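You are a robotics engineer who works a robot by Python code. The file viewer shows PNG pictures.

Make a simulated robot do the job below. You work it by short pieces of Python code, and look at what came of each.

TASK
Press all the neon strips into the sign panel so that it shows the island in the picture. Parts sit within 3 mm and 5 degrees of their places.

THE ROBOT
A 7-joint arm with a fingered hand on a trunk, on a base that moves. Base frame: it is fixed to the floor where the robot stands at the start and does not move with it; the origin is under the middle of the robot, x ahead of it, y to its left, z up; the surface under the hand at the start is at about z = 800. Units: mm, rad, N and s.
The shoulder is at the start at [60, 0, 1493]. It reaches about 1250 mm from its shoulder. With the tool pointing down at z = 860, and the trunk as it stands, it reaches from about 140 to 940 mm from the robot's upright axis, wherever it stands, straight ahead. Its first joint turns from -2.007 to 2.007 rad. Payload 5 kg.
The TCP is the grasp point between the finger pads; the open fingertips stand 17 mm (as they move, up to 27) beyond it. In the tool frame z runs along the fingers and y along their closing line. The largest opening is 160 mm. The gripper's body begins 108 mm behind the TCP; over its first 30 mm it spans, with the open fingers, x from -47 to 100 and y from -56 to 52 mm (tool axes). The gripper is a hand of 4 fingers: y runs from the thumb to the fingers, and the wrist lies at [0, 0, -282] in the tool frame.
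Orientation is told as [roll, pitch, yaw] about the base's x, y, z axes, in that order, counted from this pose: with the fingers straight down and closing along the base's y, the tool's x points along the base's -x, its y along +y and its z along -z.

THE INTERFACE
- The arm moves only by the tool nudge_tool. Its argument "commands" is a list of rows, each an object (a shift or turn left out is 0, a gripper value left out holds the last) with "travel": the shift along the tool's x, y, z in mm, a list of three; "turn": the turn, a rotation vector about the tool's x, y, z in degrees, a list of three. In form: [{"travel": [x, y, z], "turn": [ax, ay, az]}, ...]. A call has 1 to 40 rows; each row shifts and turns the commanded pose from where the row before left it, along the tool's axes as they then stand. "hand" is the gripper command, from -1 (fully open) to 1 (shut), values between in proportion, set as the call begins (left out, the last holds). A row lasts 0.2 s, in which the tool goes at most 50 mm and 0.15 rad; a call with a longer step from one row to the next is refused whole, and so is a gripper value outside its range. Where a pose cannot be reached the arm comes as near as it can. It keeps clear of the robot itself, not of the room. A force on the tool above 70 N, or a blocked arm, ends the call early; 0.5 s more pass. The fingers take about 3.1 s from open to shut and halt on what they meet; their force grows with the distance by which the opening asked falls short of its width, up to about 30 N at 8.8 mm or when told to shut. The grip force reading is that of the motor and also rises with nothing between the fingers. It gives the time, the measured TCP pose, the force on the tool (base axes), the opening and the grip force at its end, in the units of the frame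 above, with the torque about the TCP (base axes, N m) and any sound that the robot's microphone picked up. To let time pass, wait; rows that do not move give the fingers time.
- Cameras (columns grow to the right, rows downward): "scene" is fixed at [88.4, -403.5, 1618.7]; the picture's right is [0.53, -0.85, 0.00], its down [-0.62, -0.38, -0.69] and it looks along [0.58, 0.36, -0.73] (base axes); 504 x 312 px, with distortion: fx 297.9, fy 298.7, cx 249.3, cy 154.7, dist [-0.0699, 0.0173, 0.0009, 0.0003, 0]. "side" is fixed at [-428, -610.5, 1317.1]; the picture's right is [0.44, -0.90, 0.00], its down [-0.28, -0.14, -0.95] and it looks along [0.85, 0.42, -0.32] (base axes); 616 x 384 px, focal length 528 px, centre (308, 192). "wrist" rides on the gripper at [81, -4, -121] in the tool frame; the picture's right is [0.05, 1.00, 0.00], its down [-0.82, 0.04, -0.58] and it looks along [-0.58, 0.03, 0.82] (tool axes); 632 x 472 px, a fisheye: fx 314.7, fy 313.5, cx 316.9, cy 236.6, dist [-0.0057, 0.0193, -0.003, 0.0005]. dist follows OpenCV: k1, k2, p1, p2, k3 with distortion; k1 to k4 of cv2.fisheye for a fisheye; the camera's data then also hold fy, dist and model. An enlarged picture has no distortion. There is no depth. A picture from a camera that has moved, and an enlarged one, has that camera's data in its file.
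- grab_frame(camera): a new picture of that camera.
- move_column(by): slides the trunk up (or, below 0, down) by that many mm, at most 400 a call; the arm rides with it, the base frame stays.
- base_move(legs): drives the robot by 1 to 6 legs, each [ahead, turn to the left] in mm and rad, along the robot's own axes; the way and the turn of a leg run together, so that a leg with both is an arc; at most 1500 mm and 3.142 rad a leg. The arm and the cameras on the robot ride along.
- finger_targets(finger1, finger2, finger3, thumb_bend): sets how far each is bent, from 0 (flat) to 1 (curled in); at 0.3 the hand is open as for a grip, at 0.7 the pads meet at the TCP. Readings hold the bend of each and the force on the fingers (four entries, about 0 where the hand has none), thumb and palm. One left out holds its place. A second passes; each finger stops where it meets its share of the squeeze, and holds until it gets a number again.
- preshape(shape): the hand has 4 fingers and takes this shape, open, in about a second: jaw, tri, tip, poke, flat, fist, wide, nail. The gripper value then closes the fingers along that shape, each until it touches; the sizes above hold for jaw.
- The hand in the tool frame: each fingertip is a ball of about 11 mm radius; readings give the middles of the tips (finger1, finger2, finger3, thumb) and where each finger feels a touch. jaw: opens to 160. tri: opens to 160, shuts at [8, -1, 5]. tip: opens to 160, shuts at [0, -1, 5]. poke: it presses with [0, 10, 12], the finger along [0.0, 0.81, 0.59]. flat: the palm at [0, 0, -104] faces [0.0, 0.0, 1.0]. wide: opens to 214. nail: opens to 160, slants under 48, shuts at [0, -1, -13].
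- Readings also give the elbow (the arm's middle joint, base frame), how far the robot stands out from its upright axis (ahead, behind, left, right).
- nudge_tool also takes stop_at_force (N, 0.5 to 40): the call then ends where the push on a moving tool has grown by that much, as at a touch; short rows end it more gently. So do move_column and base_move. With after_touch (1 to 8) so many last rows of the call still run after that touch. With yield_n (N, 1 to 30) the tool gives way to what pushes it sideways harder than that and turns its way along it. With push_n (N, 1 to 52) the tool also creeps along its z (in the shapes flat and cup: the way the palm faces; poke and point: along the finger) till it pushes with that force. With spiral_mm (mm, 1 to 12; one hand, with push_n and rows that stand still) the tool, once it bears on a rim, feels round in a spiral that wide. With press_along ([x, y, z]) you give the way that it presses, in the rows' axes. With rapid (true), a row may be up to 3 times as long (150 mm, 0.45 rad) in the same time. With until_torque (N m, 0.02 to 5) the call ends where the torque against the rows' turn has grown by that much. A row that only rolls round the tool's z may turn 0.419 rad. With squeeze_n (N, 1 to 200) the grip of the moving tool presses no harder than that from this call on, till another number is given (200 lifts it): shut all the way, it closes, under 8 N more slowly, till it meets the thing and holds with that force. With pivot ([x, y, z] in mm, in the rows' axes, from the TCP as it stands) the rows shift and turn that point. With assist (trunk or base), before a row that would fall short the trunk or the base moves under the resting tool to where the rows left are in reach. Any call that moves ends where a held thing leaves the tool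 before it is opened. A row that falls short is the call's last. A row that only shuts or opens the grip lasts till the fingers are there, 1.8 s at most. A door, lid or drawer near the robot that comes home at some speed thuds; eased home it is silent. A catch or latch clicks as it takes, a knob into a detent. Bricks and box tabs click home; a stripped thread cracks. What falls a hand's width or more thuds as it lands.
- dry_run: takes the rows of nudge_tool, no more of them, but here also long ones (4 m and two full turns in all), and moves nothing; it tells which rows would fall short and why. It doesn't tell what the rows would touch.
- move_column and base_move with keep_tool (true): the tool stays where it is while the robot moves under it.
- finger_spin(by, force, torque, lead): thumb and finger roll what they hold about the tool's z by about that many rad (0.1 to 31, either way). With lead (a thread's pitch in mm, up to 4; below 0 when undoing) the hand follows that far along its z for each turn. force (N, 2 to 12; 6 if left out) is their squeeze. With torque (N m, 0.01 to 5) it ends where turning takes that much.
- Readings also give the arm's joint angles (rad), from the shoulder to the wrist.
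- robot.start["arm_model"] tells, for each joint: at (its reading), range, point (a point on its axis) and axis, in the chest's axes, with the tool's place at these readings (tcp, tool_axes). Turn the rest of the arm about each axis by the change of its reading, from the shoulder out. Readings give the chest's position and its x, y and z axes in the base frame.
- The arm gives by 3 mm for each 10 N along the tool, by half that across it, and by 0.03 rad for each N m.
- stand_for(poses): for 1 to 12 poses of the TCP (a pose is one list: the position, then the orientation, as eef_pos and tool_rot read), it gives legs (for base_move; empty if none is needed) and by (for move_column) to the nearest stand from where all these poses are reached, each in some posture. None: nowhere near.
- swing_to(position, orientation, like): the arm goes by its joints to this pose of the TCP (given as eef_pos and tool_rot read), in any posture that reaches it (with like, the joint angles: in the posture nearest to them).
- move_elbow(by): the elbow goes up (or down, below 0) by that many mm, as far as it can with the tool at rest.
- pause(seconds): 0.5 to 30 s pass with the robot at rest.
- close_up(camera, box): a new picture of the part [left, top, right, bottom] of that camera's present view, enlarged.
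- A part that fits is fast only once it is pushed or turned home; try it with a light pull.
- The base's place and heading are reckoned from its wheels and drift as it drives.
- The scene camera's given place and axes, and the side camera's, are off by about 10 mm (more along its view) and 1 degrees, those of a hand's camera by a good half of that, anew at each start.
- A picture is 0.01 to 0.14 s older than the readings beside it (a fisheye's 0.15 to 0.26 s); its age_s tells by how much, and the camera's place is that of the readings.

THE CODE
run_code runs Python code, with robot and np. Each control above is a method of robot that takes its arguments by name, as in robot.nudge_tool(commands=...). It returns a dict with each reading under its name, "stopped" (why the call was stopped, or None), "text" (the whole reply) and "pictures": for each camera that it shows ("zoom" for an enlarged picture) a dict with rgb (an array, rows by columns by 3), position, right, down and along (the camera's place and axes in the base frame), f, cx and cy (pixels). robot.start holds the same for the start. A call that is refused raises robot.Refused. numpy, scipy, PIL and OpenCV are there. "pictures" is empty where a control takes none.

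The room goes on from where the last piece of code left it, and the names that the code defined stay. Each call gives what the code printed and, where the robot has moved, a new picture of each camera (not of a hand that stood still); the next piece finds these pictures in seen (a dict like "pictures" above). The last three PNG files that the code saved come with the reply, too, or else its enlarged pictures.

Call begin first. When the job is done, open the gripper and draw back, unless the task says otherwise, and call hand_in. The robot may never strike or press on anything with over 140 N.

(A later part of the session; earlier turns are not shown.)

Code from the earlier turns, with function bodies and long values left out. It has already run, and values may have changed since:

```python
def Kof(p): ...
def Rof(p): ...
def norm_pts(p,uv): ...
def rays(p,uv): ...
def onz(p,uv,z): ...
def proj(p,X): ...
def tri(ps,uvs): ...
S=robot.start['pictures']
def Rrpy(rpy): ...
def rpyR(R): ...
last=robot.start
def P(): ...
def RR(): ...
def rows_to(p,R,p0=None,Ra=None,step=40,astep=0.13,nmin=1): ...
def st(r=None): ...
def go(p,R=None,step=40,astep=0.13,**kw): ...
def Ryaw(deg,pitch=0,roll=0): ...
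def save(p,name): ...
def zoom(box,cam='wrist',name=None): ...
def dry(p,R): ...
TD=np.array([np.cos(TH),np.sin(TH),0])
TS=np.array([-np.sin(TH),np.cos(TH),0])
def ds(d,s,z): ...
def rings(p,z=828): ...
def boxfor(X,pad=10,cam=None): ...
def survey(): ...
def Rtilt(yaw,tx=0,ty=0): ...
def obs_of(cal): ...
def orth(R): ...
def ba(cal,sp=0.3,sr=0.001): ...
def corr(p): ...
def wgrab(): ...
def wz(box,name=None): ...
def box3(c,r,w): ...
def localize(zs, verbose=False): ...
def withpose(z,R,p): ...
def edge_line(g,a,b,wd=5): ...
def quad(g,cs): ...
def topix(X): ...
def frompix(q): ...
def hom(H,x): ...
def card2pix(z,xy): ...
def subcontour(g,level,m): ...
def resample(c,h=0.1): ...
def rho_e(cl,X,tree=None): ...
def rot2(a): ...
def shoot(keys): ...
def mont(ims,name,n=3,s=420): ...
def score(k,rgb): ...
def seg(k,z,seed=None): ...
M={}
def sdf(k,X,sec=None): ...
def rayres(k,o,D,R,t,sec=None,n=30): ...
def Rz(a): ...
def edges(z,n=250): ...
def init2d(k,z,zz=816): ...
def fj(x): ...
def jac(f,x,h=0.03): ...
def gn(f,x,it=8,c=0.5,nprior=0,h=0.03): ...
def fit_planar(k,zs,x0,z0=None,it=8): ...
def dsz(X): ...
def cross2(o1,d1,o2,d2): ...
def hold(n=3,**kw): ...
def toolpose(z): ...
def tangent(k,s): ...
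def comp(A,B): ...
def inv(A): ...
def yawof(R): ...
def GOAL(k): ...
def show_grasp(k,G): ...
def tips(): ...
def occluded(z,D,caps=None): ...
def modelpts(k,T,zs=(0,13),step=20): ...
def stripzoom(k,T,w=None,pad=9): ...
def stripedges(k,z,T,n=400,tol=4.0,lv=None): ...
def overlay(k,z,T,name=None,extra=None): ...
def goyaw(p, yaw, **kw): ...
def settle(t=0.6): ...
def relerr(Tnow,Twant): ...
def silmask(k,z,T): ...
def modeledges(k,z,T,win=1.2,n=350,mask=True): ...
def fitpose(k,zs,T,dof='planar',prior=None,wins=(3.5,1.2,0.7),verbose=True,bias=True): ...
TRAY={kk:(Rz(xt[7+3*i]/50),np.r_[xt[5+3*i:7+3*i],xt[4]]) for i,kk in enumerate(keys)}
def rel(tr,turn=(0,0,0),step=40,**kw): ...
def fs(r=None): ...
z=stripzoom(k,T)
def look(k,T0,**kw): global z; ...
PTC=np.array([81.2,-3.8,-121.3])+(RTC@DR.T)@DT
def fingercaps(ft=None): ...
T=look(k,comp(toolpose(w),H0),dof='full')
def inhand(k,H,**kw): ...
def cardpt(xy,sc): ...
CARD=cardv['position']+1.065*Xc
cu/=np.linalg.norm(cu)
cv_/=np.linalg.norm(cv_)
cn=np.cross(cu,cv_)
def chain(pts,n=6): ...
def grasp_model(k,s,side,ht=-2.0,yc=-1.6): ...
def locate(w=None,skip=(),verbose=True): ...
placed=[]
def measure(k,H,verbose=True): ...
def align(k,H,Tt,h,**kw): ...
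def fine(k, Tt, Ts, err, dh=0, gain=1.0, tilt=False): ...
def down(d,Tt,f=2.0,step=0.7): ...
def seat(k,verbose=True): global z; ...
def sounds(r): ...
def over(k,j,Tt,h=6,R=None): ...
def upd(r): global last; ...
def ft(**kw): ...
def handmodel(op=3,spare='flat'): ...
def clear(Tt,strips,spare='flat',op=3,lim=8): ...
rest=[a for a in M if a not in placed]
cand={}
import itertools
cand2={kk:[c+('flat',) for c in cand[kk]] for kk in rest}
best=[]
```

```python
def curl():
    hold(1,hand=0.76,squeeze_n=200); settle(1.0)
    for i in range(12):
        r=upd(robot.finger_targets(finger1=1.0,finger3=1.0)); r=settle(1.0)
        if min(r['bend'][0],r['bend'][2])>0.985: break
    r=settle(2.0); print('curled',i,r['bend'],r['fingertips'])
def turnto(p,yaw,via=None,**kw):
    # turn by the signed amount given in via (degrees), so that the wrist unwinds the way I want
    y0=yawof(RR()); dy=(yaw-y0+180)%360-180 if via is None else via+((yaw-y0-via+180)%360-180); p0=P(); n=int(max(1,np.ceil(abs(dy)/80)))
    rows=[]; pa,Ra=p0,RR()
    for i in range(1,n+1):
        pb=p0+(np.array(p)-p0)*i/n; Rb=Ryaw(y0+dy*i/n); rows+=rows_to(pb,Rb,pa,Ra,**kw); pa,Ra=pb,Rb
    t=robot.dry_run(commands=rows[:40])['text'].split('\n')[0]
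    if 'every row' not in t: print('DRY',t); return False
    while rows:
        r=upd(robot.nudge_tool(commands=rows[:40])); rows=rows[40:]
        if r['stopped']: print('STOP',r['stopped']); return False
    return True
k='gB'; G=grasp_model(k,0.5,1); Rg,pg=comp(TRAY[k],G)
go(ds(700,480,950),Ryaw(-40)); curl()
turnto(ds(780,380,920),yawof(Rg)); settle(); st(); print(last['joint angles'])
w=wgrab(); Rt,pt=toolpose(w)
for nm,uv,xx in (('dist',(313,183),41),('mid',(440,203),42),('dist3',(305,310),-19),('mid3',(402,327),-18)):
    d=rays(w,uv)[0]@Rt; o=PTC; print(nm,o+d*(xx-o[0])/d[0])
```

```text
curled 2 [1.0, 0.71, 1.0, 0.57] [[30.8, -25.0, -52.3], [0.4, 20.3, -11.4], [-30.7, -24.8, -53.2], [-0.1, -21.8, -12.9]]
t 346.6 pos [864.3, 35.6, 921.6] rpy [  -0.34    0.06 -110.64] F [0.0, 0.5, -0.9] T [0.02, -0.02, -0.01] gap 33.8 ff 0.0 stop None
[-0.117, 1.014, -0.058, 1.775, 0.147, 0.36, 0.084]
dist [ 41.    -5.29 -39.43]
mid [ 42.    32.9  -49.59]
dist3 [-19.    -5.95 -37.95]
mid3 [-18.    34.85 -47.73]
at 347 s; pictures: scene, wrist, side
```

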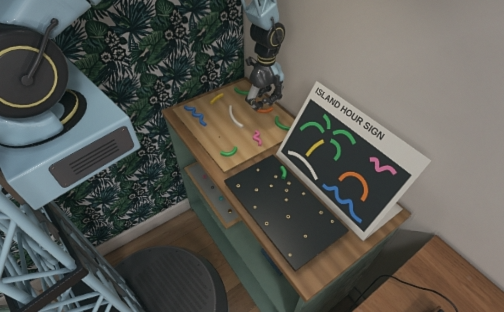

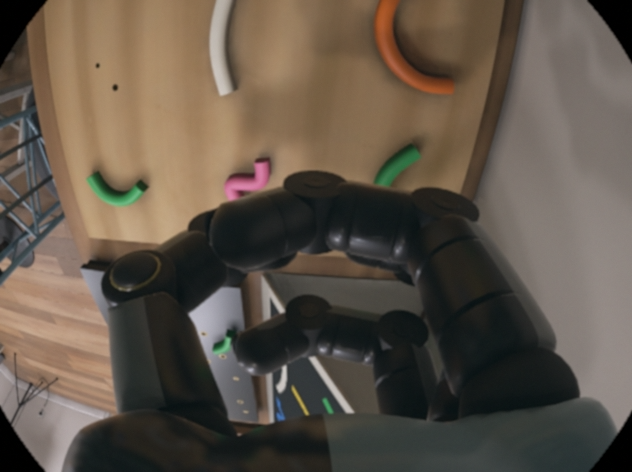

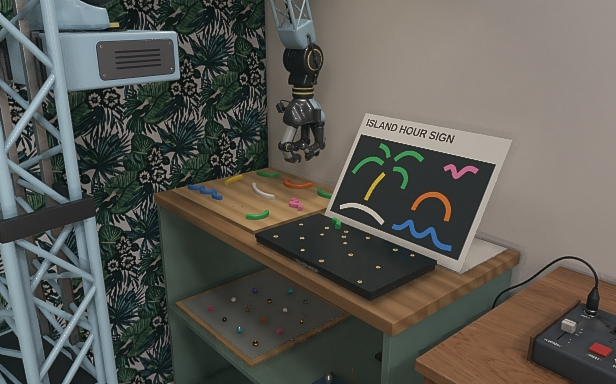

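```python
def fingercaps(ft=None):
    ft=tips() if ft is None else ft; caps=[]
    for i in range(4):
        sg=-1 if i==3 else 1; r0=15 if i==3 else 13.3
        if i in (1,3):
            caps.append((ft[i],ft[i]+[0,sg*26,-8],r0)); caps.append((ft[i]+[0,-sg*4,9],ft[i]+[0,sg*10,9],6.5)); caps.append((ft[i]+[0,sg*24,-8],ft[i]+[0,sg*45,-42],17))
        elif ft[i][1]<0:
            x=30 if i==0 else -30; a=np.array([x,-5.5,-39.]); b=np.array([x,34,-49.])
            caps+=[(ft[i],a,12.5),(a,b,13),(b,np.array([x,45,-108.]),15),(a-[9,0,0],a+[9,0,0],11),(b-[9,0,0],b+[9,0,0],12)]
        else: caps.append((ft[i],np.array([ft[i][0],45,-108.]),15))
    return caps
def servo_down(k,G,hs=(45,20,9)):
    global z,T
    for h in hs:
        T=look(k,TRAY[k]); e,a=relerr(toolpose(z),comp(T,G)); print('err',e,a)
        r=rel([e[0],e[1],e[2]-h],a,step=10,stop_at_force=6); settle()
        if r['stopped']: return False
    T=look(k,TRAY[k]); e,a=relerr(toolpose(z),comp(T,G)); print('err',e,a); rel([e[0],e[1],0],a); return True
yc=tips()[3][1]+17.4+3.5; print('yc',yc); G=grasp_model(k,0.5,1,yc=yc); Rg,pg=comp(TRAY[k],G)
print(clear((Rg,pg+[0,0,70]),{},'curl',lim=40),clear((Rg,pg),{},'curl',lim=40))
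go(pg+[0,0,70],Rg,step=15,stop_at_force=8); settle()
servo_down(k,G,(35,18)); overlay(k,z,T,'a.png')
uv=proj(S['side'],P())[0]; zs_=zoom([uv[0]-60,uv[1]-50,uv[0]+60,uv[1]+25],'side','b.png')
```

```text
yc -1.3000000000000007
{'finger:wallB': 23.5, 'body:card': 29.2, 'body:wallB': 32.2, 'spare:wallB': 37.9} {'finger:wallB': 23.5, 'body:card': 25.9, 'body:wallB': 32.2, 'spare:wallB': 37.9}
gB fit dx [ 0.    0.   -0.13 -0.96 -1.75  0.22] bias 0.09 mad 0.053 inl 1.00 n 132
err [-3.51 -0.64 69.33] [ 0.33 -0.12  0.12]
gB fit dx [ 0.   -0.   -0.07 -0.63 -1.73 -0.08] bias 0.05 mad 0.049 inl 1.00 n 135
err [-0.23 -0.09 33.98] [ 0.41 -0.17  0.06]
gB fit dx [-0.   -0.   -0.04 -0.8  -1.26  0.14] bias -0.06 mad 0.057 inl 0.95 n 160
err [-0.16  0.78 18.73] [-0.36 -0.08  0.13]
at 355 s; pictures: scene, wrist, side, a.png, b.png
```

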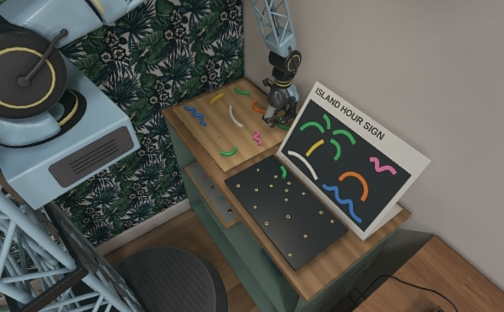

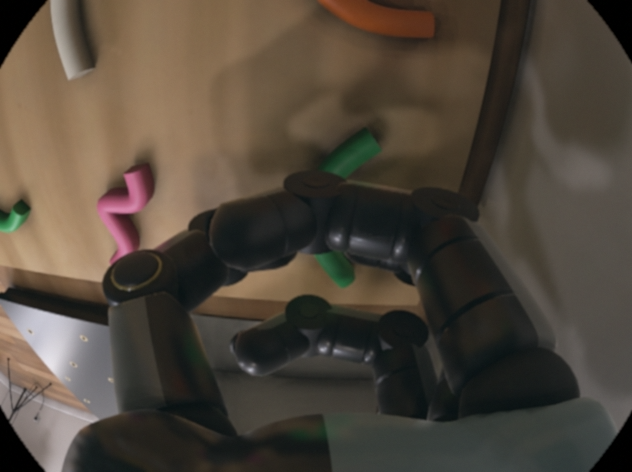

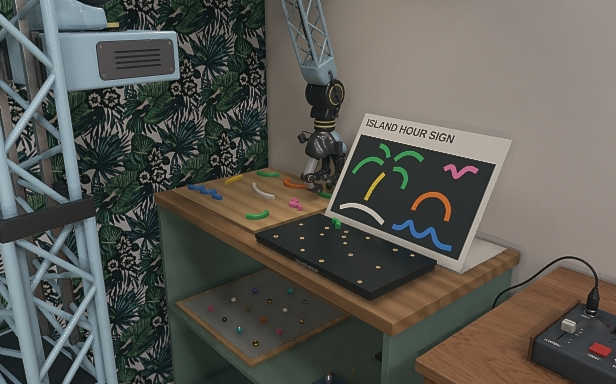

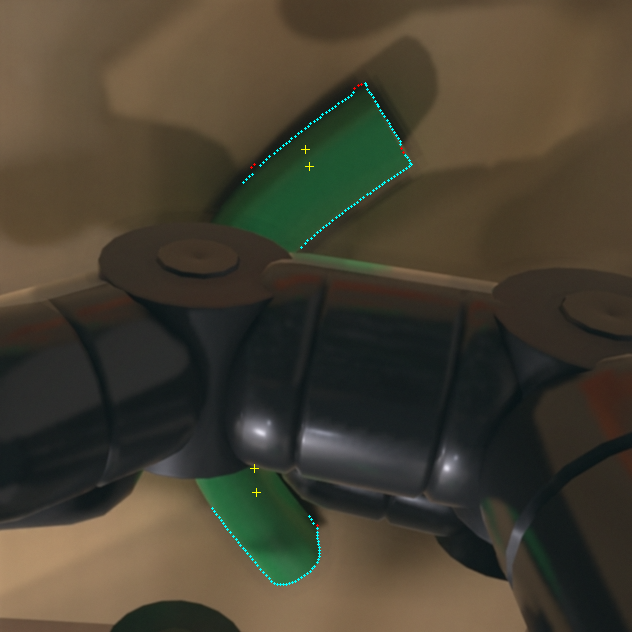

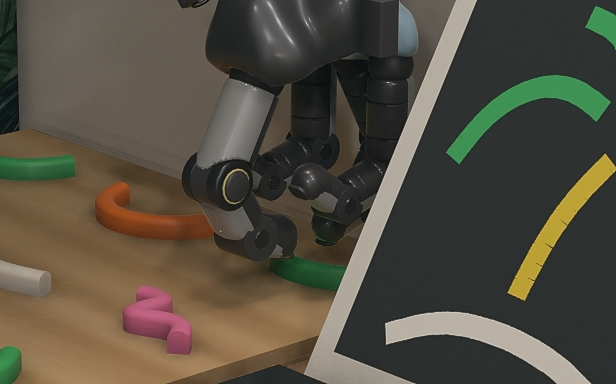

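```python
rel([0,0,12],step=3,stop_at_force=3); r=rel([0,0,10],step=1,stop_at_force=2.0); settle(); fs(); print(last['fingertips'])
T=look(k,TRAY[k]); e,a=relerr(toolpose(z),comp(T,G)); print('err',e,a)
rel([e[0]*0.8,e[1]+2.5,-0.8]); settle(); fs()
hold(1,squeeze_n=12)
r=upd(robot.finger_targets(finger2=0.86)); fs(); settle(1.0); fs(); print(last['fingertips'])
T=look(k,TRAY[k]); H0=comp(inv(toolpose(z)),T); print(H0[1]); overlay(k,z,T,'a.png')
uv=proj(S['side'],P())[0]; zs_=zoom([uv[0]-40,uv[1]-30,uv[0]+40,uv[1]+20],'side','b.png')
```

```text
STOP stopped in row 9: the force on the tool changed by as much as was asked; the commanded pose now lies on the row's line, as far along as the tool got
pos [904.1, -13.3, 810.9] F [0.3, 0.02, 1.01] T [0.02, -0.02, 0.0] gap 34.2 ff 0.5 [0.0, 0.6, 0.0, 0.1, 0.4, 0.0] bend [1.0, 0.71, 1.0, 0.58] touch [None, [0.7, 19.2, -0.7], None, [0.3, -22.2, -0.8]]
[[30.8, -25.0, -52.3], [0.1, 20.3, -11.5], [-30.7, -24.8, -53.2], [-0.1, -22.2, -14.0]]
gB fit dx [ 0.   -0.    0.25 -0.22 -1.69 -0.48] bias -0.09 mad 0.080 inl 0.90 n 163
err [-0.6  -1.1   0.06] [ 0.03  0.26 -0.78]
pos [905.8, -13.5, 811.0] F [0.08, 0.56, -0.18] T [0.0, 0.02, -0.01] gap 34.0 ff 0.1 [0.0, 0.0, 0.1, 0.0, 0.0, 0.1] bend [1.0, 0.71, 1.0, 0.58] touch None
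pos [906.8, -14.4, 811.4] F [0.53, -0.25, 1.48] T [0.0, 0.02, 0.02] gap 34.4 ff 1.9 [0.0, 3.3, 0.0, 0.0, 0.4, 0.0] bend [1.0, 0.74, 1.0, 0.58] touch [None, [0.8, 6.1, 0.2], None, [1.0, -10.1, -7.8]]
pos [906.9, -14.5, 811.4] F [1.41, -0.7, 2.82] T [-0.04, -0.01, 0.0] gap 34.6 ff 2.2 [0.0, 3.5, 0.0, 0.2, 0.9, 0.0] bend [1.0, 0.74, 1.0, 0.58] touch [None, [0.0, 4.1, -2.7], None, [1.3, -12.1, -7.9]]
[[30.8, -25.0, -52.3], [-0.6, 8.7, -8.8], [-30.7, -24.8, -53.2], [-0.1, -22.2, -14.0]]
gB fit dx [-0.    0.    0.2  -1.86 -1.76  0.  ] bias -0.03 mad 0.053 inl 0.93 n 160
[-0.77  7.72  0.93]
at 364 s; pictures: scene, wrist, side, a.png, b.png
```

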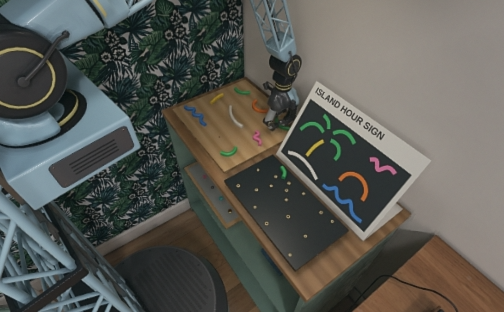

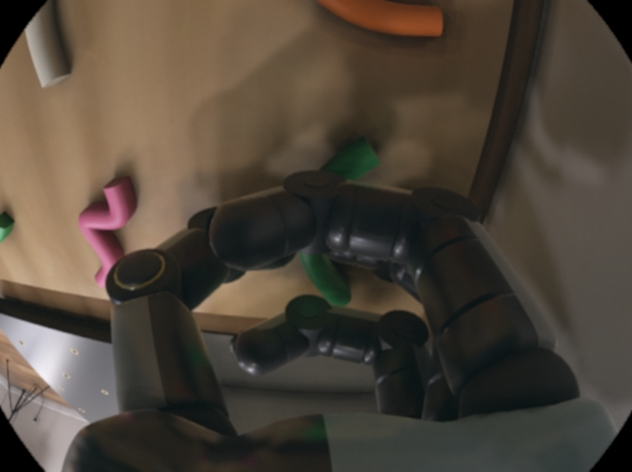

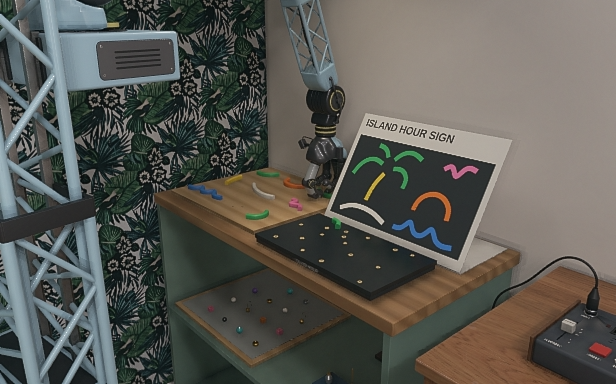

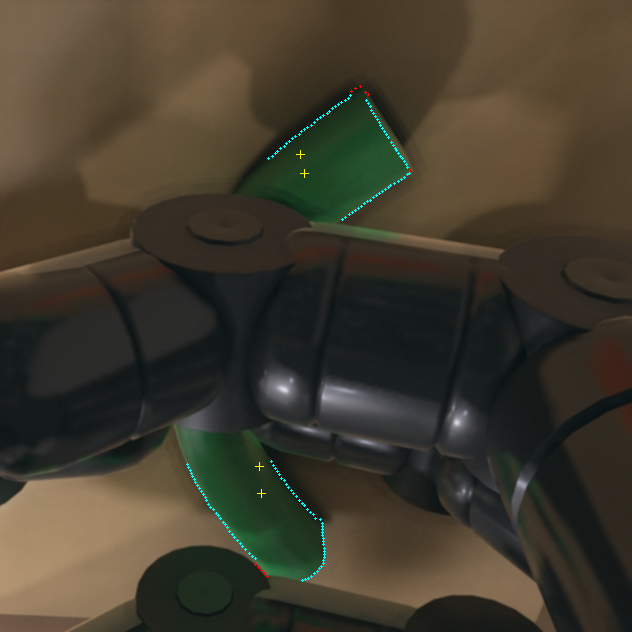

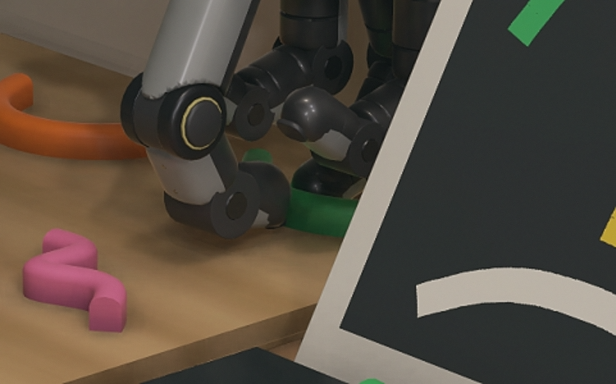

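```python
r=upd(robot.finger_targets(finger2=1.0)); fs(); settle(1.5); fs(); print(last['fingertips'])
T=look(k,TRAY[k]); H0=comp(inv(toolpose(z)),T); print(H0[1])
```

```text
pos [906.9, -14.4, 811.8] F [2.49, -1.05, 2.15] T [0.04, 0.03, 0.01] gap 34.3 ff 2.4 [0.0, 4.3, 0.0, 0.0, 1.3, 0.0] bend [1.0, 0.75, 1.0, 0.58] touch [None, [-1.8, -0.7, -8.3], None, [1.1, -11.5, -9.3]]
pos [906.8, -14.4, 811.8] F [2.59, -0.83, 0.77] T [0.0, 0.02, 0.03] gap 34.3 ff 2.8 [0.0, 4.0, 0.1, 0.1, 1.5, 0.0] bend [1.0, 0.75, 1.0, 0.58] touch [None, [-2.2, 0.3, -8.3], None, [0.6, -11.9, -8.9]]
[[30.8, -25.0, -52.3], [-0.9, 7.7, -9.2], [-30.7, -24.8, -53.2], [-0.3, -23.7, -14.3]]
gB fit dx [-0.   -0.    0.32 -1.91 -2.02 -0.54] bias -0.04 mad 0.045 inl 0.95 n 142
[-0.94  7.3  -0.36]
at 366 s; pictures: scene, wrist, side, 595_zoom.png
```

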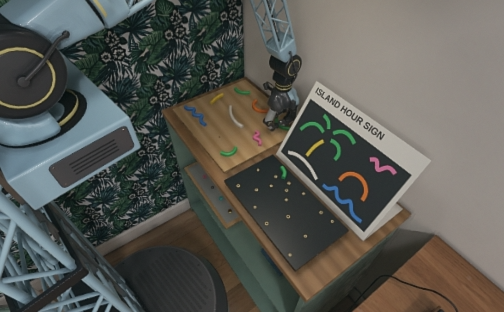

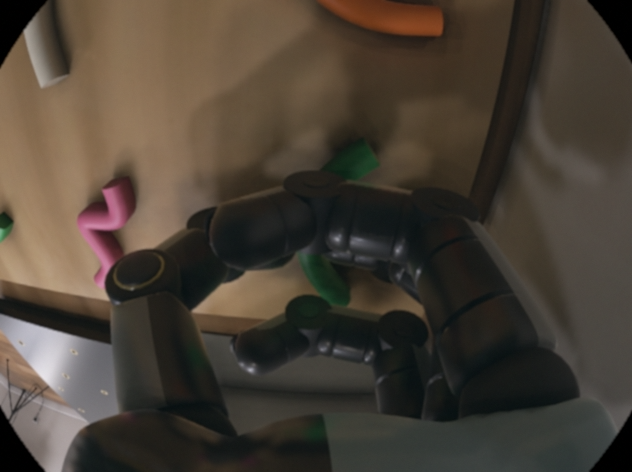

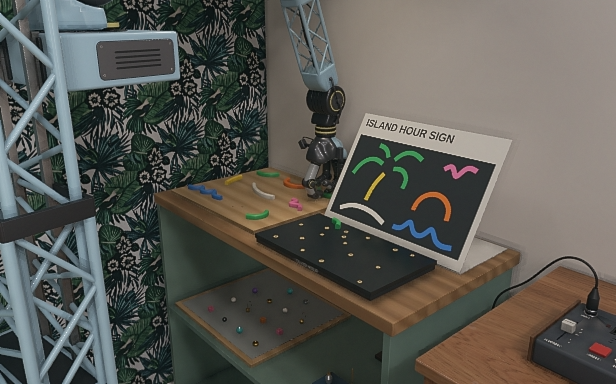

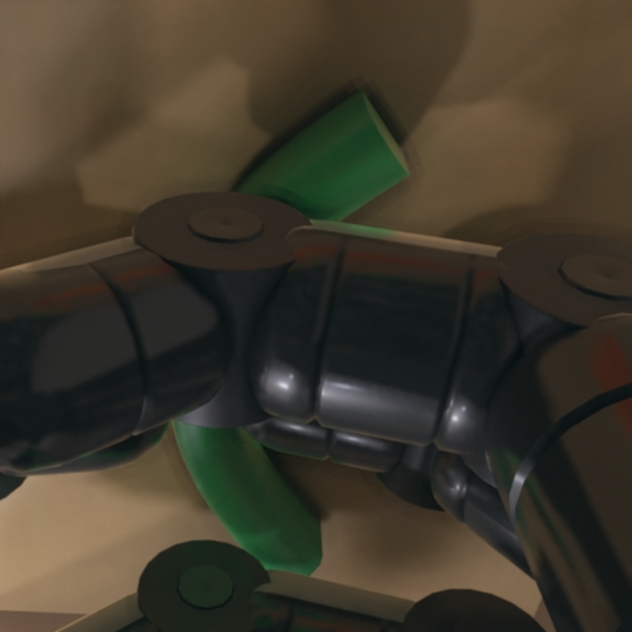

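```python
def nullside(n=5,tol=0.7):
    for i in range(n):
        F=RR().T@np.array(last['mean force'])
        if np.hypot(F[0],F[1])<tol: break
        rel([np.clip(F[0]*0.25,-1,1),np.clip(F[1]*0.35,-1.2,1.2),0]); settle(0.8); fs()
hold(1,squeeze_n=24); nullside(2)
r=upd(robot.finger_targets(finger2=1.0)); settle(1.0); fs(); nullside(); print(last['fingertips'])
T=look(k,TRAY[k]); H0=comp(inv(toolpose(z)),T); print(H0[1])
```

```text
pos [906.9, -14.4, 812.2] F [0.88, -0.6, 1.06] T [0.0, 0.02, 0.03] gap 34.3 ff 3.1 [0.0, 2.9, 0.1, 0.0, 2.9, 0.1] bend [1.0, 0.75, 1.0, 0.57] touch [None, [-2.1, 0.0, -7.2], None, [0.8, -12.6, -7.4]]
pos [906.9, -14.4, 812.3] F [0.69, -0.62, 1.53] T [-0.03, 0.01, 0.01] gap 34.3 ff 3.4 [0.0, 3.0, 0.0, 0.0, 3.1, 0.0] bend [1.0, 0.75, 1.0, 0.57] touch [None, [-3.5, 0.1, -5.4], None, [0.8, -13.4, -7.8]]
pos [907.9, -14.5, 812.6] F [3.0, -0.31, 1.64] T [0.05, 0.0, 0.06] gap 34.5 ff 6.4 [0.0, 7.1, 0.0, 0.0, 5.9, 0.0] bend [1.0, 0.75, 1.0, 0.57] touch [None, [-4.9, -1.0, -3.5], None, [0.5, -14.0, -9.3]]
pos [907.9, -14.5, 812.6] F [2.92, 0.09, 1.86] T [0.01, 0.04, 0.06] gap 34.4 ff 6.8 [0.0, 7.0, 0.0, 0.0, 6.1, 0.0] bend [1.0, 0.75, 1.0, 0.57] touch [None, [-4.1, -0.9, -1.8], None, [1.6, -14.3, -9.5]]
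pos [909.2, -14.4, 810.8] F [2.09, -0.56, 3.12] T [0.03, 0.01, 0.06] gap 34.3 ff 6.6 [0.0, 6.9, 0.0, 0.1, 6.8, 0.0] bend [1.0, 0.76, 1.0, 0.56] touch [None, [-5.7, -1.1, -3.0], None, [0.7, -14.0, -8.8]]
pos [908.8, -15.8, 812.3] F [0.88, 0.15, 2.56] T [0.07, 0.05, 0.03] gap 34.3 ff 5.9 [0.0, 5.8, 0.1, 0.0, 7.3, 0.1] bend [1.0, 0.76, 1.0, 0.56] touch [None, [-4.8, -2.3, -4.3], None, [1.4, -15.0, -7.8]]
pos [909.0, -15.9, 812.4] F [0.86, -0.06, 2.83] T [0.06, 0.04, 0.03] gap 34.4 ff 6.7 [0.0, 6.3, 0.1, 0.1, 7.5, 0.0] bend [1.0, 0.76, 1.0, 0.56] touch [None, [-5.3, -1.9, -4.0], None, [1.0, -14.6, -8.2]]
pos [909.6, -16.0, 811.4] F [-0.48, -0.94, 3.11] T [0.05, 0.03, 0.05] gap 34.4 ff 6.8 [0.1, 5.8, 0.0, 0.0, 8.2, 0.0] bend [1.0, 0.76, 1.0, 0.55] touch [None, [-2.6, -1.9, -3.1], None, [1.5, -15.2, -8.9]]
[[30.8, -25.0, -52.3], [-0.2, 4.3, -12.1], [-30.7, -24.8, -53.2], [1.0, -24.8, -13.0]]
gB fit dx [ 0.    0.    0.21 -1.95 -2.16  0.11] bias -0.08 mad 0.055 inl 0.93 n 135
[-1.2   4.24 -0.05]
at 379 s; pictures: scene, wrist, side, 615_zoom.png
```

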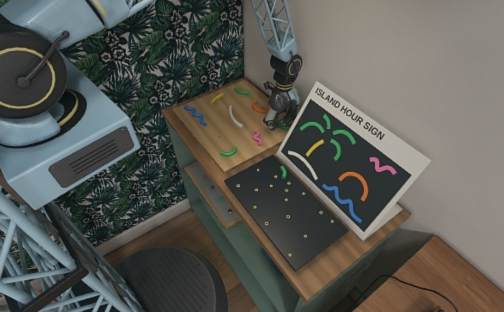

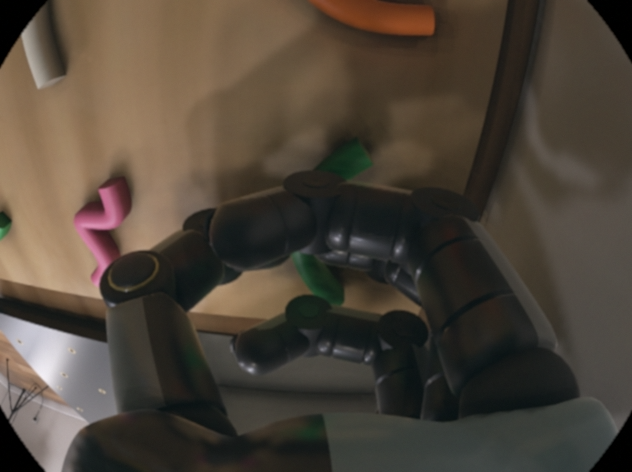

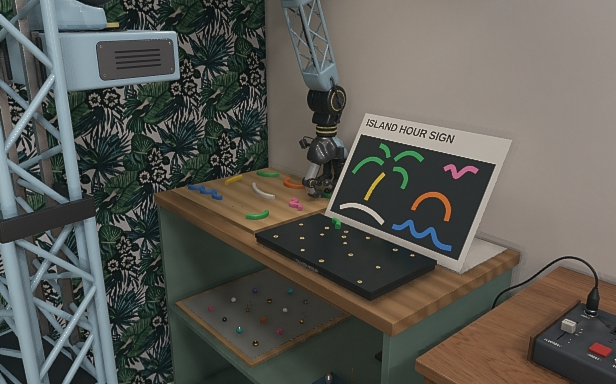

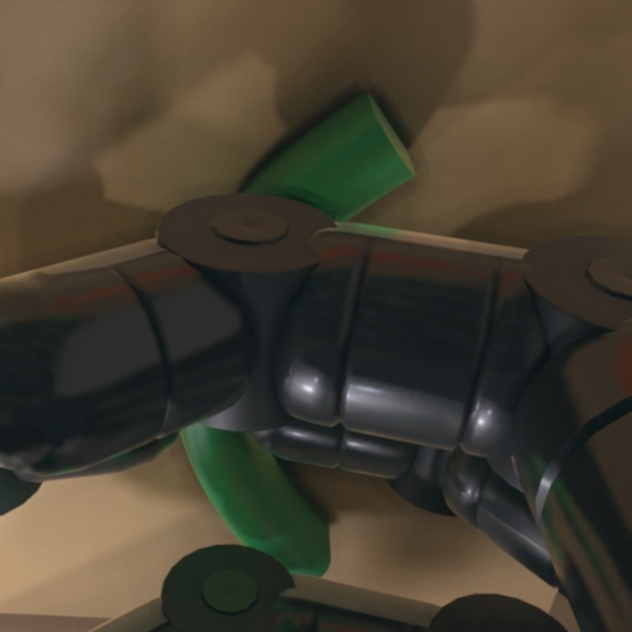

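```python
for i in range(3):
    rel([0,0,-2],step=2); settle(0.5); fs()
H1=inhand(k,H0)
rel([0,0,-8],step=3); settle(); fs(); H1=inhand(k,H1); overlay(k,z,comp(toolpose(z),H1),'a.png')
uv=proj(S['side'],P())[0]; zs_=zoom([uv[0]-40,uv[1]-30,uv[0]+40,uv[1]+20],'side','b.png')
```

```text
pos [909.5, -14.5, 812.7] F [0.87, -0.76, -0.08] T [0.01, 0.01, 0.02] gap 34.8 ff 5.7 [0.1, 5.6, 0.0, 0.0, 5.6, 0.0] bend [1.0, 0.76, 1.0, 0.56] touch [None, [-2.4, -3.1, -2.9], None, [0.3, -15.2, -6.0]]
pos [910.7, -16.2, 815.1] F [1.02, -0.72, -0.33] T [0.03, 0.03, 0.02] gap 35.0 ff 5.3 [0.0, 5.5, 0.1, 0.1, 5.1, 0.0] bend [1.0, 0.76, 1.0, 0.57] touch [None, [-4.2, -2.9, -3.2], None, [0.7, -15.2, -5.1]]
pos [908.3, -14.9, 818.1] F [1.31, -0.51, -0.22] T [0.0, 0.02, 0.03] gap 35.3 ff 4.7 [0.0, 4.7, 0.1, 0.0, 4.1, 0.0] bend [1.0, 0.77, 1.0, 0.57] touch [None, [-5.1, -3.9, -4.3], None, [1.2, -15.8, -2.6]]
gB fit dx [ 1.03 -7.1  -0.29 -0.43  1.31 -0.96] bias -0.05 mad 0.054 inl 0.99 n 138
in hand [-0.13  3.38  0.91] change [-6.25  3.52  0.3 ] tilt [-3.74 -6.24]
pos [909.7, -16.2, 825.7] F [-0.15, 0.01, -0.05] T [-0.02, -0.01, 0.0] gap 35.8 ff 4.5 [0.1, 4.9, 0.0, 0.1, 5.0, 0.0] bend [1.0, 0.77, 1.0, 0.56] touch [None, [0.7, -4.8, -3.9], None, [0.6, -15.7, -3.3]]
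gB fit dx [-1.28 -2.37 -0.64 -0.17  0.47  0.33] bias -0.07 mad 0.035 inl 1.00 n 137
in hand [0.24 3.05 0.58] change [-2.67 -0.33  0.65] tilt [-3.33 -8.92]
at 383 s; pictures: scene, wrist, side, a.png, b.png
```

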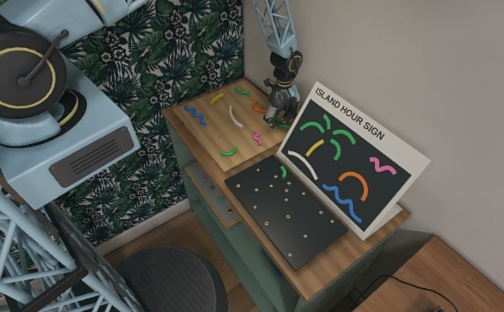

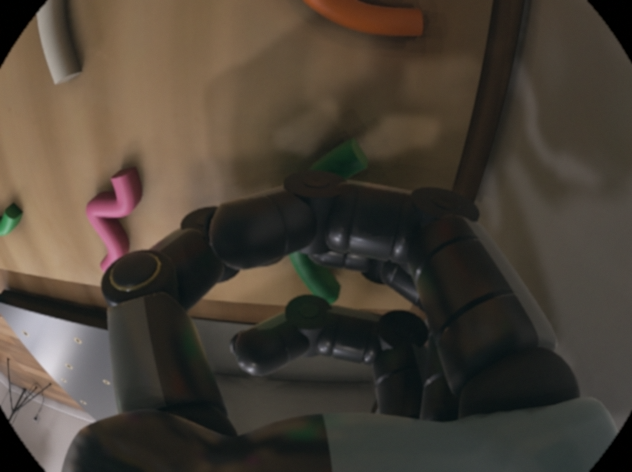

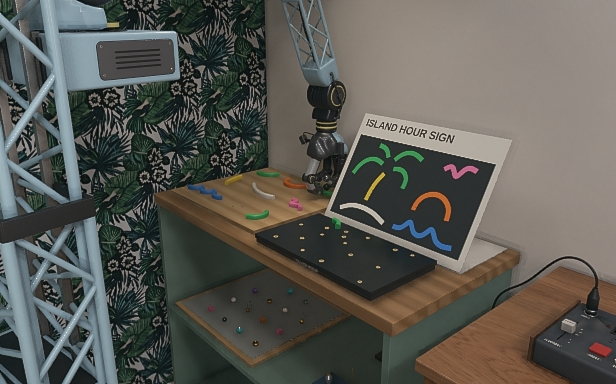

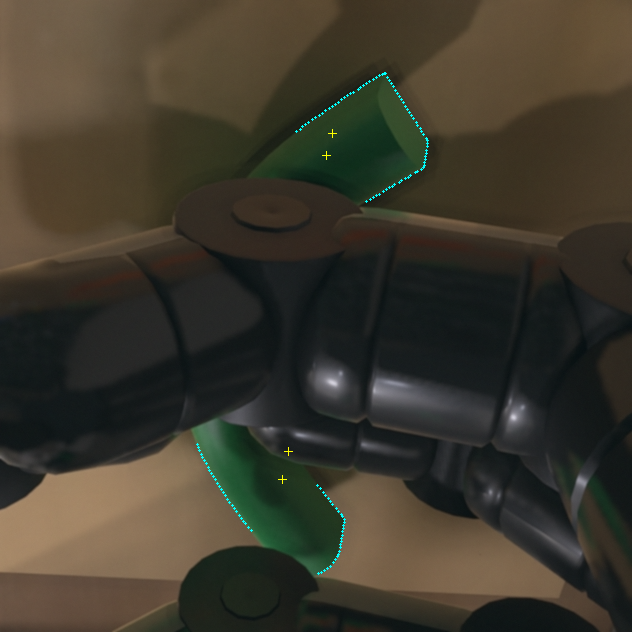

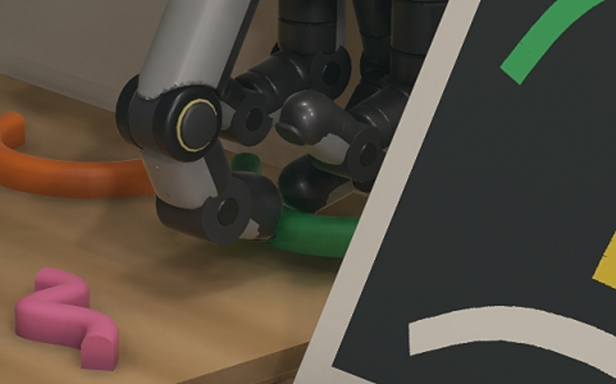

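```python
for i in range(2):
    settle(3.0); fs(); H1=inhand(k,H1)
print(last['fingertips'])
```

```text
pos [909.7, -16.2, 825.7] F [-0.05, 0.08, -0.19] T [-0.01, 0.04, 0.01] gap 35.7 ff 4.7 [0.0, 4.3, 0.0, 0.1, 4.7, 0.0] bend [1.0, 0.77, 1.0, 0.56] touch [None, [0.2, -4.1, -4.3], None, [0.6, -16.7, -4.3]]
gB fit dx [-0.83 -2.32 -0.04  0.18 -0.02  0.24] bias -0.06 mad 0.042 inl 1.00 n 135
in hand [0.28 3.23 0.33] change [-2.46  0.07  0.05] tilt [ -3.39 -11.34]
pos [909.8, -16.2, 825.7] F [0.12, -0.13, -0.09] T [0.0, -0.02, -0.01] gap 35.3 ff 5.2 [0.1, 4.8, 0.0, 0.0, 5.2, 0.1] bend [1.0, 0.77, 1.0, 0.56] touch [None, [1.4, -4.3, -3.9], None, [0.9, -16.7, -2.2]]
gB fit dx [-0.12 -0.08 -0.07  0.03 -0.07 -0.24] bias -0.04 mad 0.041 inl 1.00 n 136
in hand [0.23 3.28 0.58] change [-0.11 -0.08  0.07] tilt [ -3.3  -11.46]
[[30.8, -25.0, -52.3], [0.1, 2.8, -14.1], [-30.7, -24.8, -53.2], [0.4, -27.0, -11.9]]
at 389 s; pictures: scene, wrist, side, 636_zoom.png, 640_zoom.png
```

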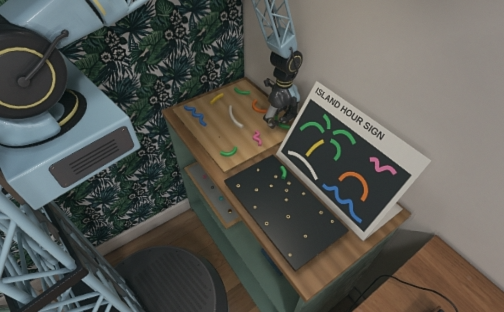

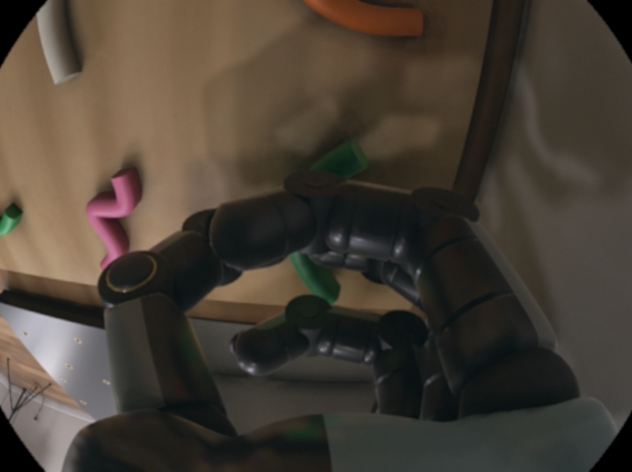

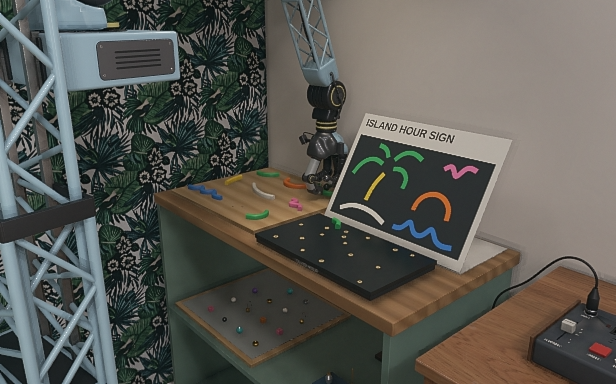

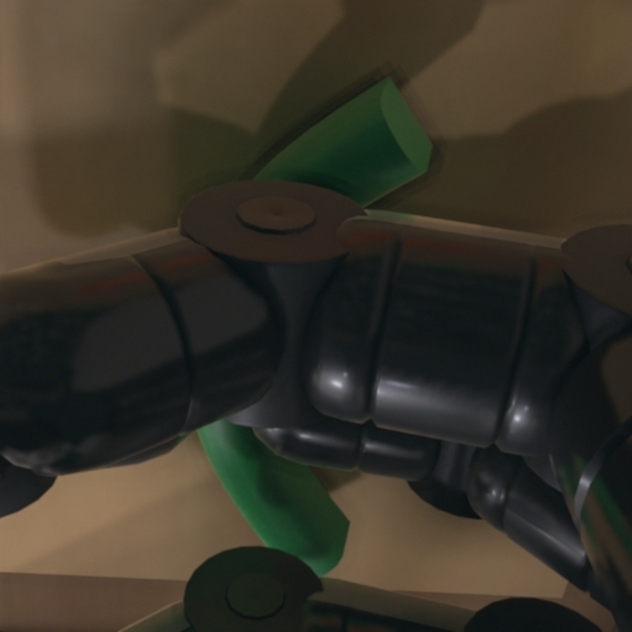

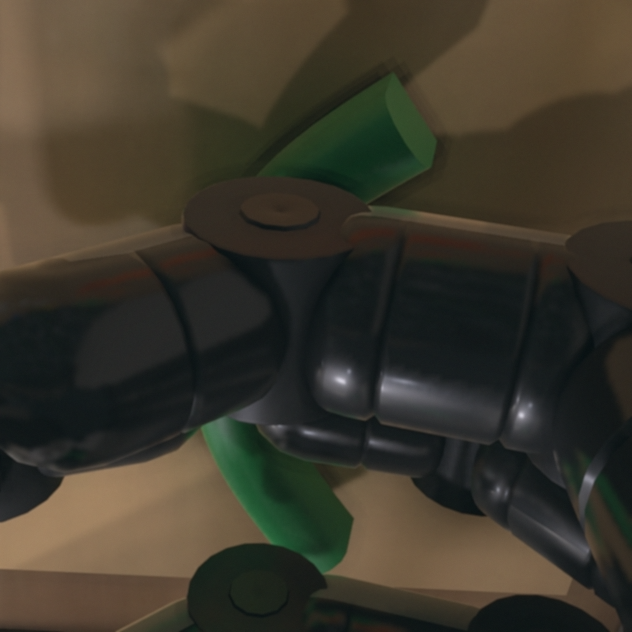

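```python
settle(8.0); fs(); H1=inhand(k,H1); print(last['fingertips'])
rel([0,0,-6],step=3); rel([0,0,6],step=3); settle(1.0); fs(); H1=inhand(k,H1); print(last['fingertips'])
Rp,pp=comp(GOAL(k),inv(H1)); print(dsz(pp),np.degrees(rpyR(Rp)),clear((Rp,pp),{a:GOAL(a) for a in placed},'curl',lim=25))
```

```text
pos [909.7, -16.2, 825.7] F [0.03, 0.0, -0.21] T [0.02, -0.02, -0.03] gap 35.5 ff 5.0 [0.1, 4.3, 0.1, 0.1, 4.6, 0.0] bend [1.0, 0.77, 1.0, 0.56] touch [None, [0.9, -4.1, -3.1], None, [1.0, -17.1, -2.2]]
gB fit dx [ 0.29  1.12 -0.07 -0.29  0.02 -0.22] bias -0.02 mad 0.036 inl 1.00 n 136
in hand [0.14 3.   0.8 ] change [ 1.15 -0.14  0.06] tilt [ -3.15 -10.33]
[[30.8, -25.0, -52.3], [0.1, 2.8, -14.1], [-30.7, -24.8, -53.2], [0.1, -25.8, -12.1]]
pos [911.6, -15.9, 826.6] F [-0.03, 0.0, -0.47] T [0.01, -0.01, 0.0] gap 35.8 ff 4.4 [0.0, 4.2, 0.0, 0.1, 4.5, 0.0] bend [1.0, 0.77, 1.0, 0.56] touch [None, [1.4, -5.1, -4.1], None, [1.6, -16.6, -1.8]]
gB fit dx [ 0.1   0.23 -0.   -0.01  0.01  0.01] bias -0.03 mad 0.038 inl 0.99 n 136
in hand [0.14 2.98 0.79] change [0.26 0.01 0.  ] tilt [ -3.16 -10.08]
[[30.8, -25.0, -52.3], [0.1, 2.9, -13.8], [-30.7, -24.8, -53.2], [0.2, -25.7, -12.1]]
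[[646.23 175.88 826.51]] [-10.15  -3.16  99.23] {'thumb:gsmall': 24.9, 'spare:gsmall': 22.0}
at 400 s; pictures: scene, wrist, side, 645_zoom.png, 651_zoom.png
```

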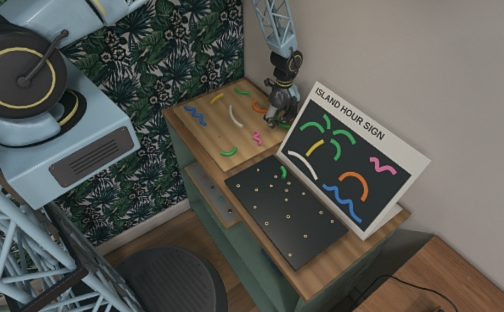

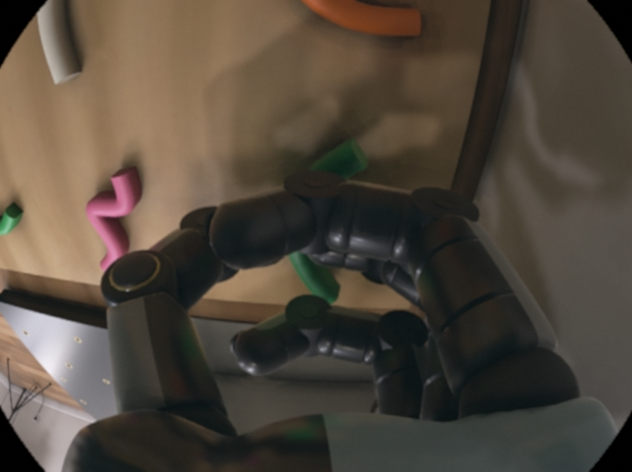

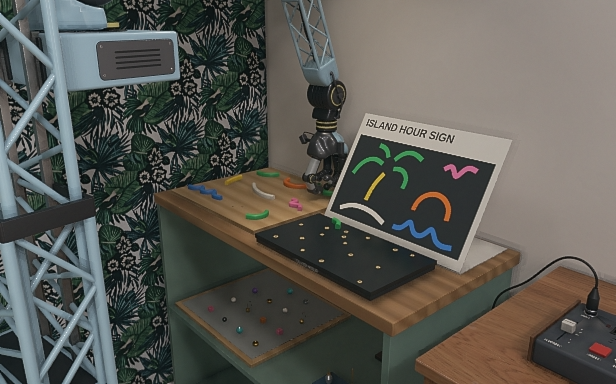

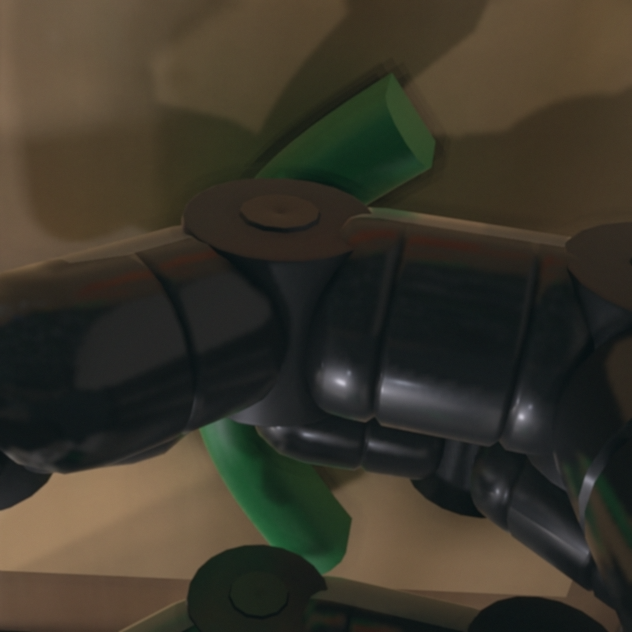

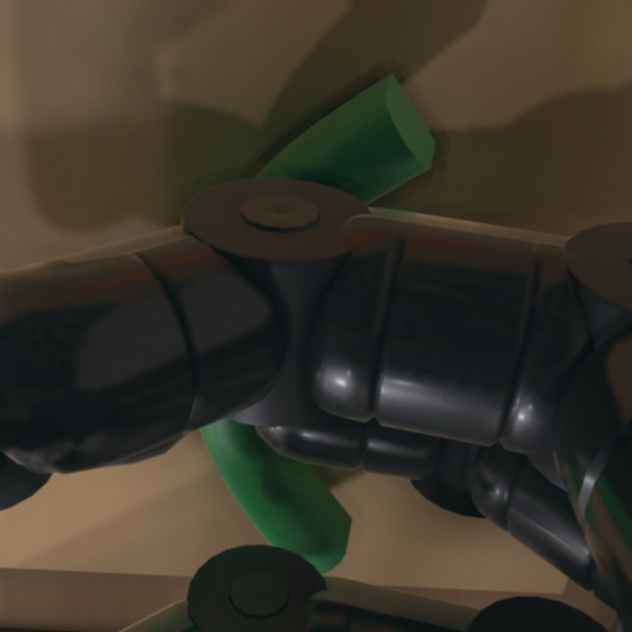

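```python
go(P()+[0,0,50],step=10); go(ds(660,360,885),step=20); turnto(ds(630,200,890),yawof(Rp),via=-150,step=20,astep=0.09); settle(); fs(); print(last['joint angles'])
H1=inhand(k,H1); Rp,pp=comp(GOAL(k),inv(H1)); go(pp+[0,0,45],Rp,step=12,astep=0.05); go(pp+[0,0,24],Rp,step=8); settle()
H,Tt,Ts,err=measure(k,H1); align(k,H,Tt,13,step=4); H,Tt,Ts,err=measure(k,H); overlay(k,z,comp(toolpose(z),H),'a.png')
uv=proj(S['side'],P())[0]; zs_=zoom([uv[0]-40,uv[1]-30,uv[0]+40,uv[1]+20],'side','b.png')
```

```text
pos [657.0, -67.9, 891.2] F [0.14, -0.21, -0.19] T [-0.01, 0.0, -0.02] gap 35.8 ff 4.9 [0.0, 4.2, 0.2, 0.0, 4.9, 0.0] bend [1.0, 0.77, 1.0, 0.56] touch [None, [0.8, -5.7, -4.0], None, [-0.4, -15.8, -2.8]]
[0.251, 0.984, 0.038, 2.171, 1.285, -0.033, 1.232]
gB fit dx [-0.11  3.47 -0.16 -0.56  0.3  -0.33] bias -0.01 mad 0.054 inl 0.99 n 134
in hand [-0.24  3.48  1.13] change [-3.44 -0.47  0.17] tilt [ -2.67 -13.45]
loc n 4 dr mrad [0.06 0.05 0.62] dp [ 0.58 -1.89  0.07] rms 0.67
gB fit dx [-0.35  0.36  0.01  0.03 -0.27  0.2 ] bias -0.01 mad 0.052 inl 1.00 n 134
in hand [0.02 3.45 0.92] change [-0.41  0.29 -0.05] tilt [ -2.96 -13.84]
pin tips minus sockets (d,s,z) [ 1.37 -0.27 17.9   1.14 -0.4  17.73] strip rot [-0.16  0.13  0.23] height 24.81
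loc n 4 dr mrad [ 1.25  0.17 -0.96] dp [-0.2  -0.63  0.29] rms 0.95
gB fit dx [-0.31  2.06  0.23 -0.31  0.37 -0.54] bias 0.01 mad 0.068 inl 0.87 n 134
in hand [-0.37  3.82  1.41] change [-2.09 -0.05 -0.12] tilt [ -2.94 -15.85]
pin tips minus sockets (d,s,z) [-0.76 -0.37  5.03 -0.76 -0.38  4.8 ] strip rot [-0.46  2.21  0.  ] height 11.91
at 416 s; pictures: scene, wrist, side, a.png, b.png
```

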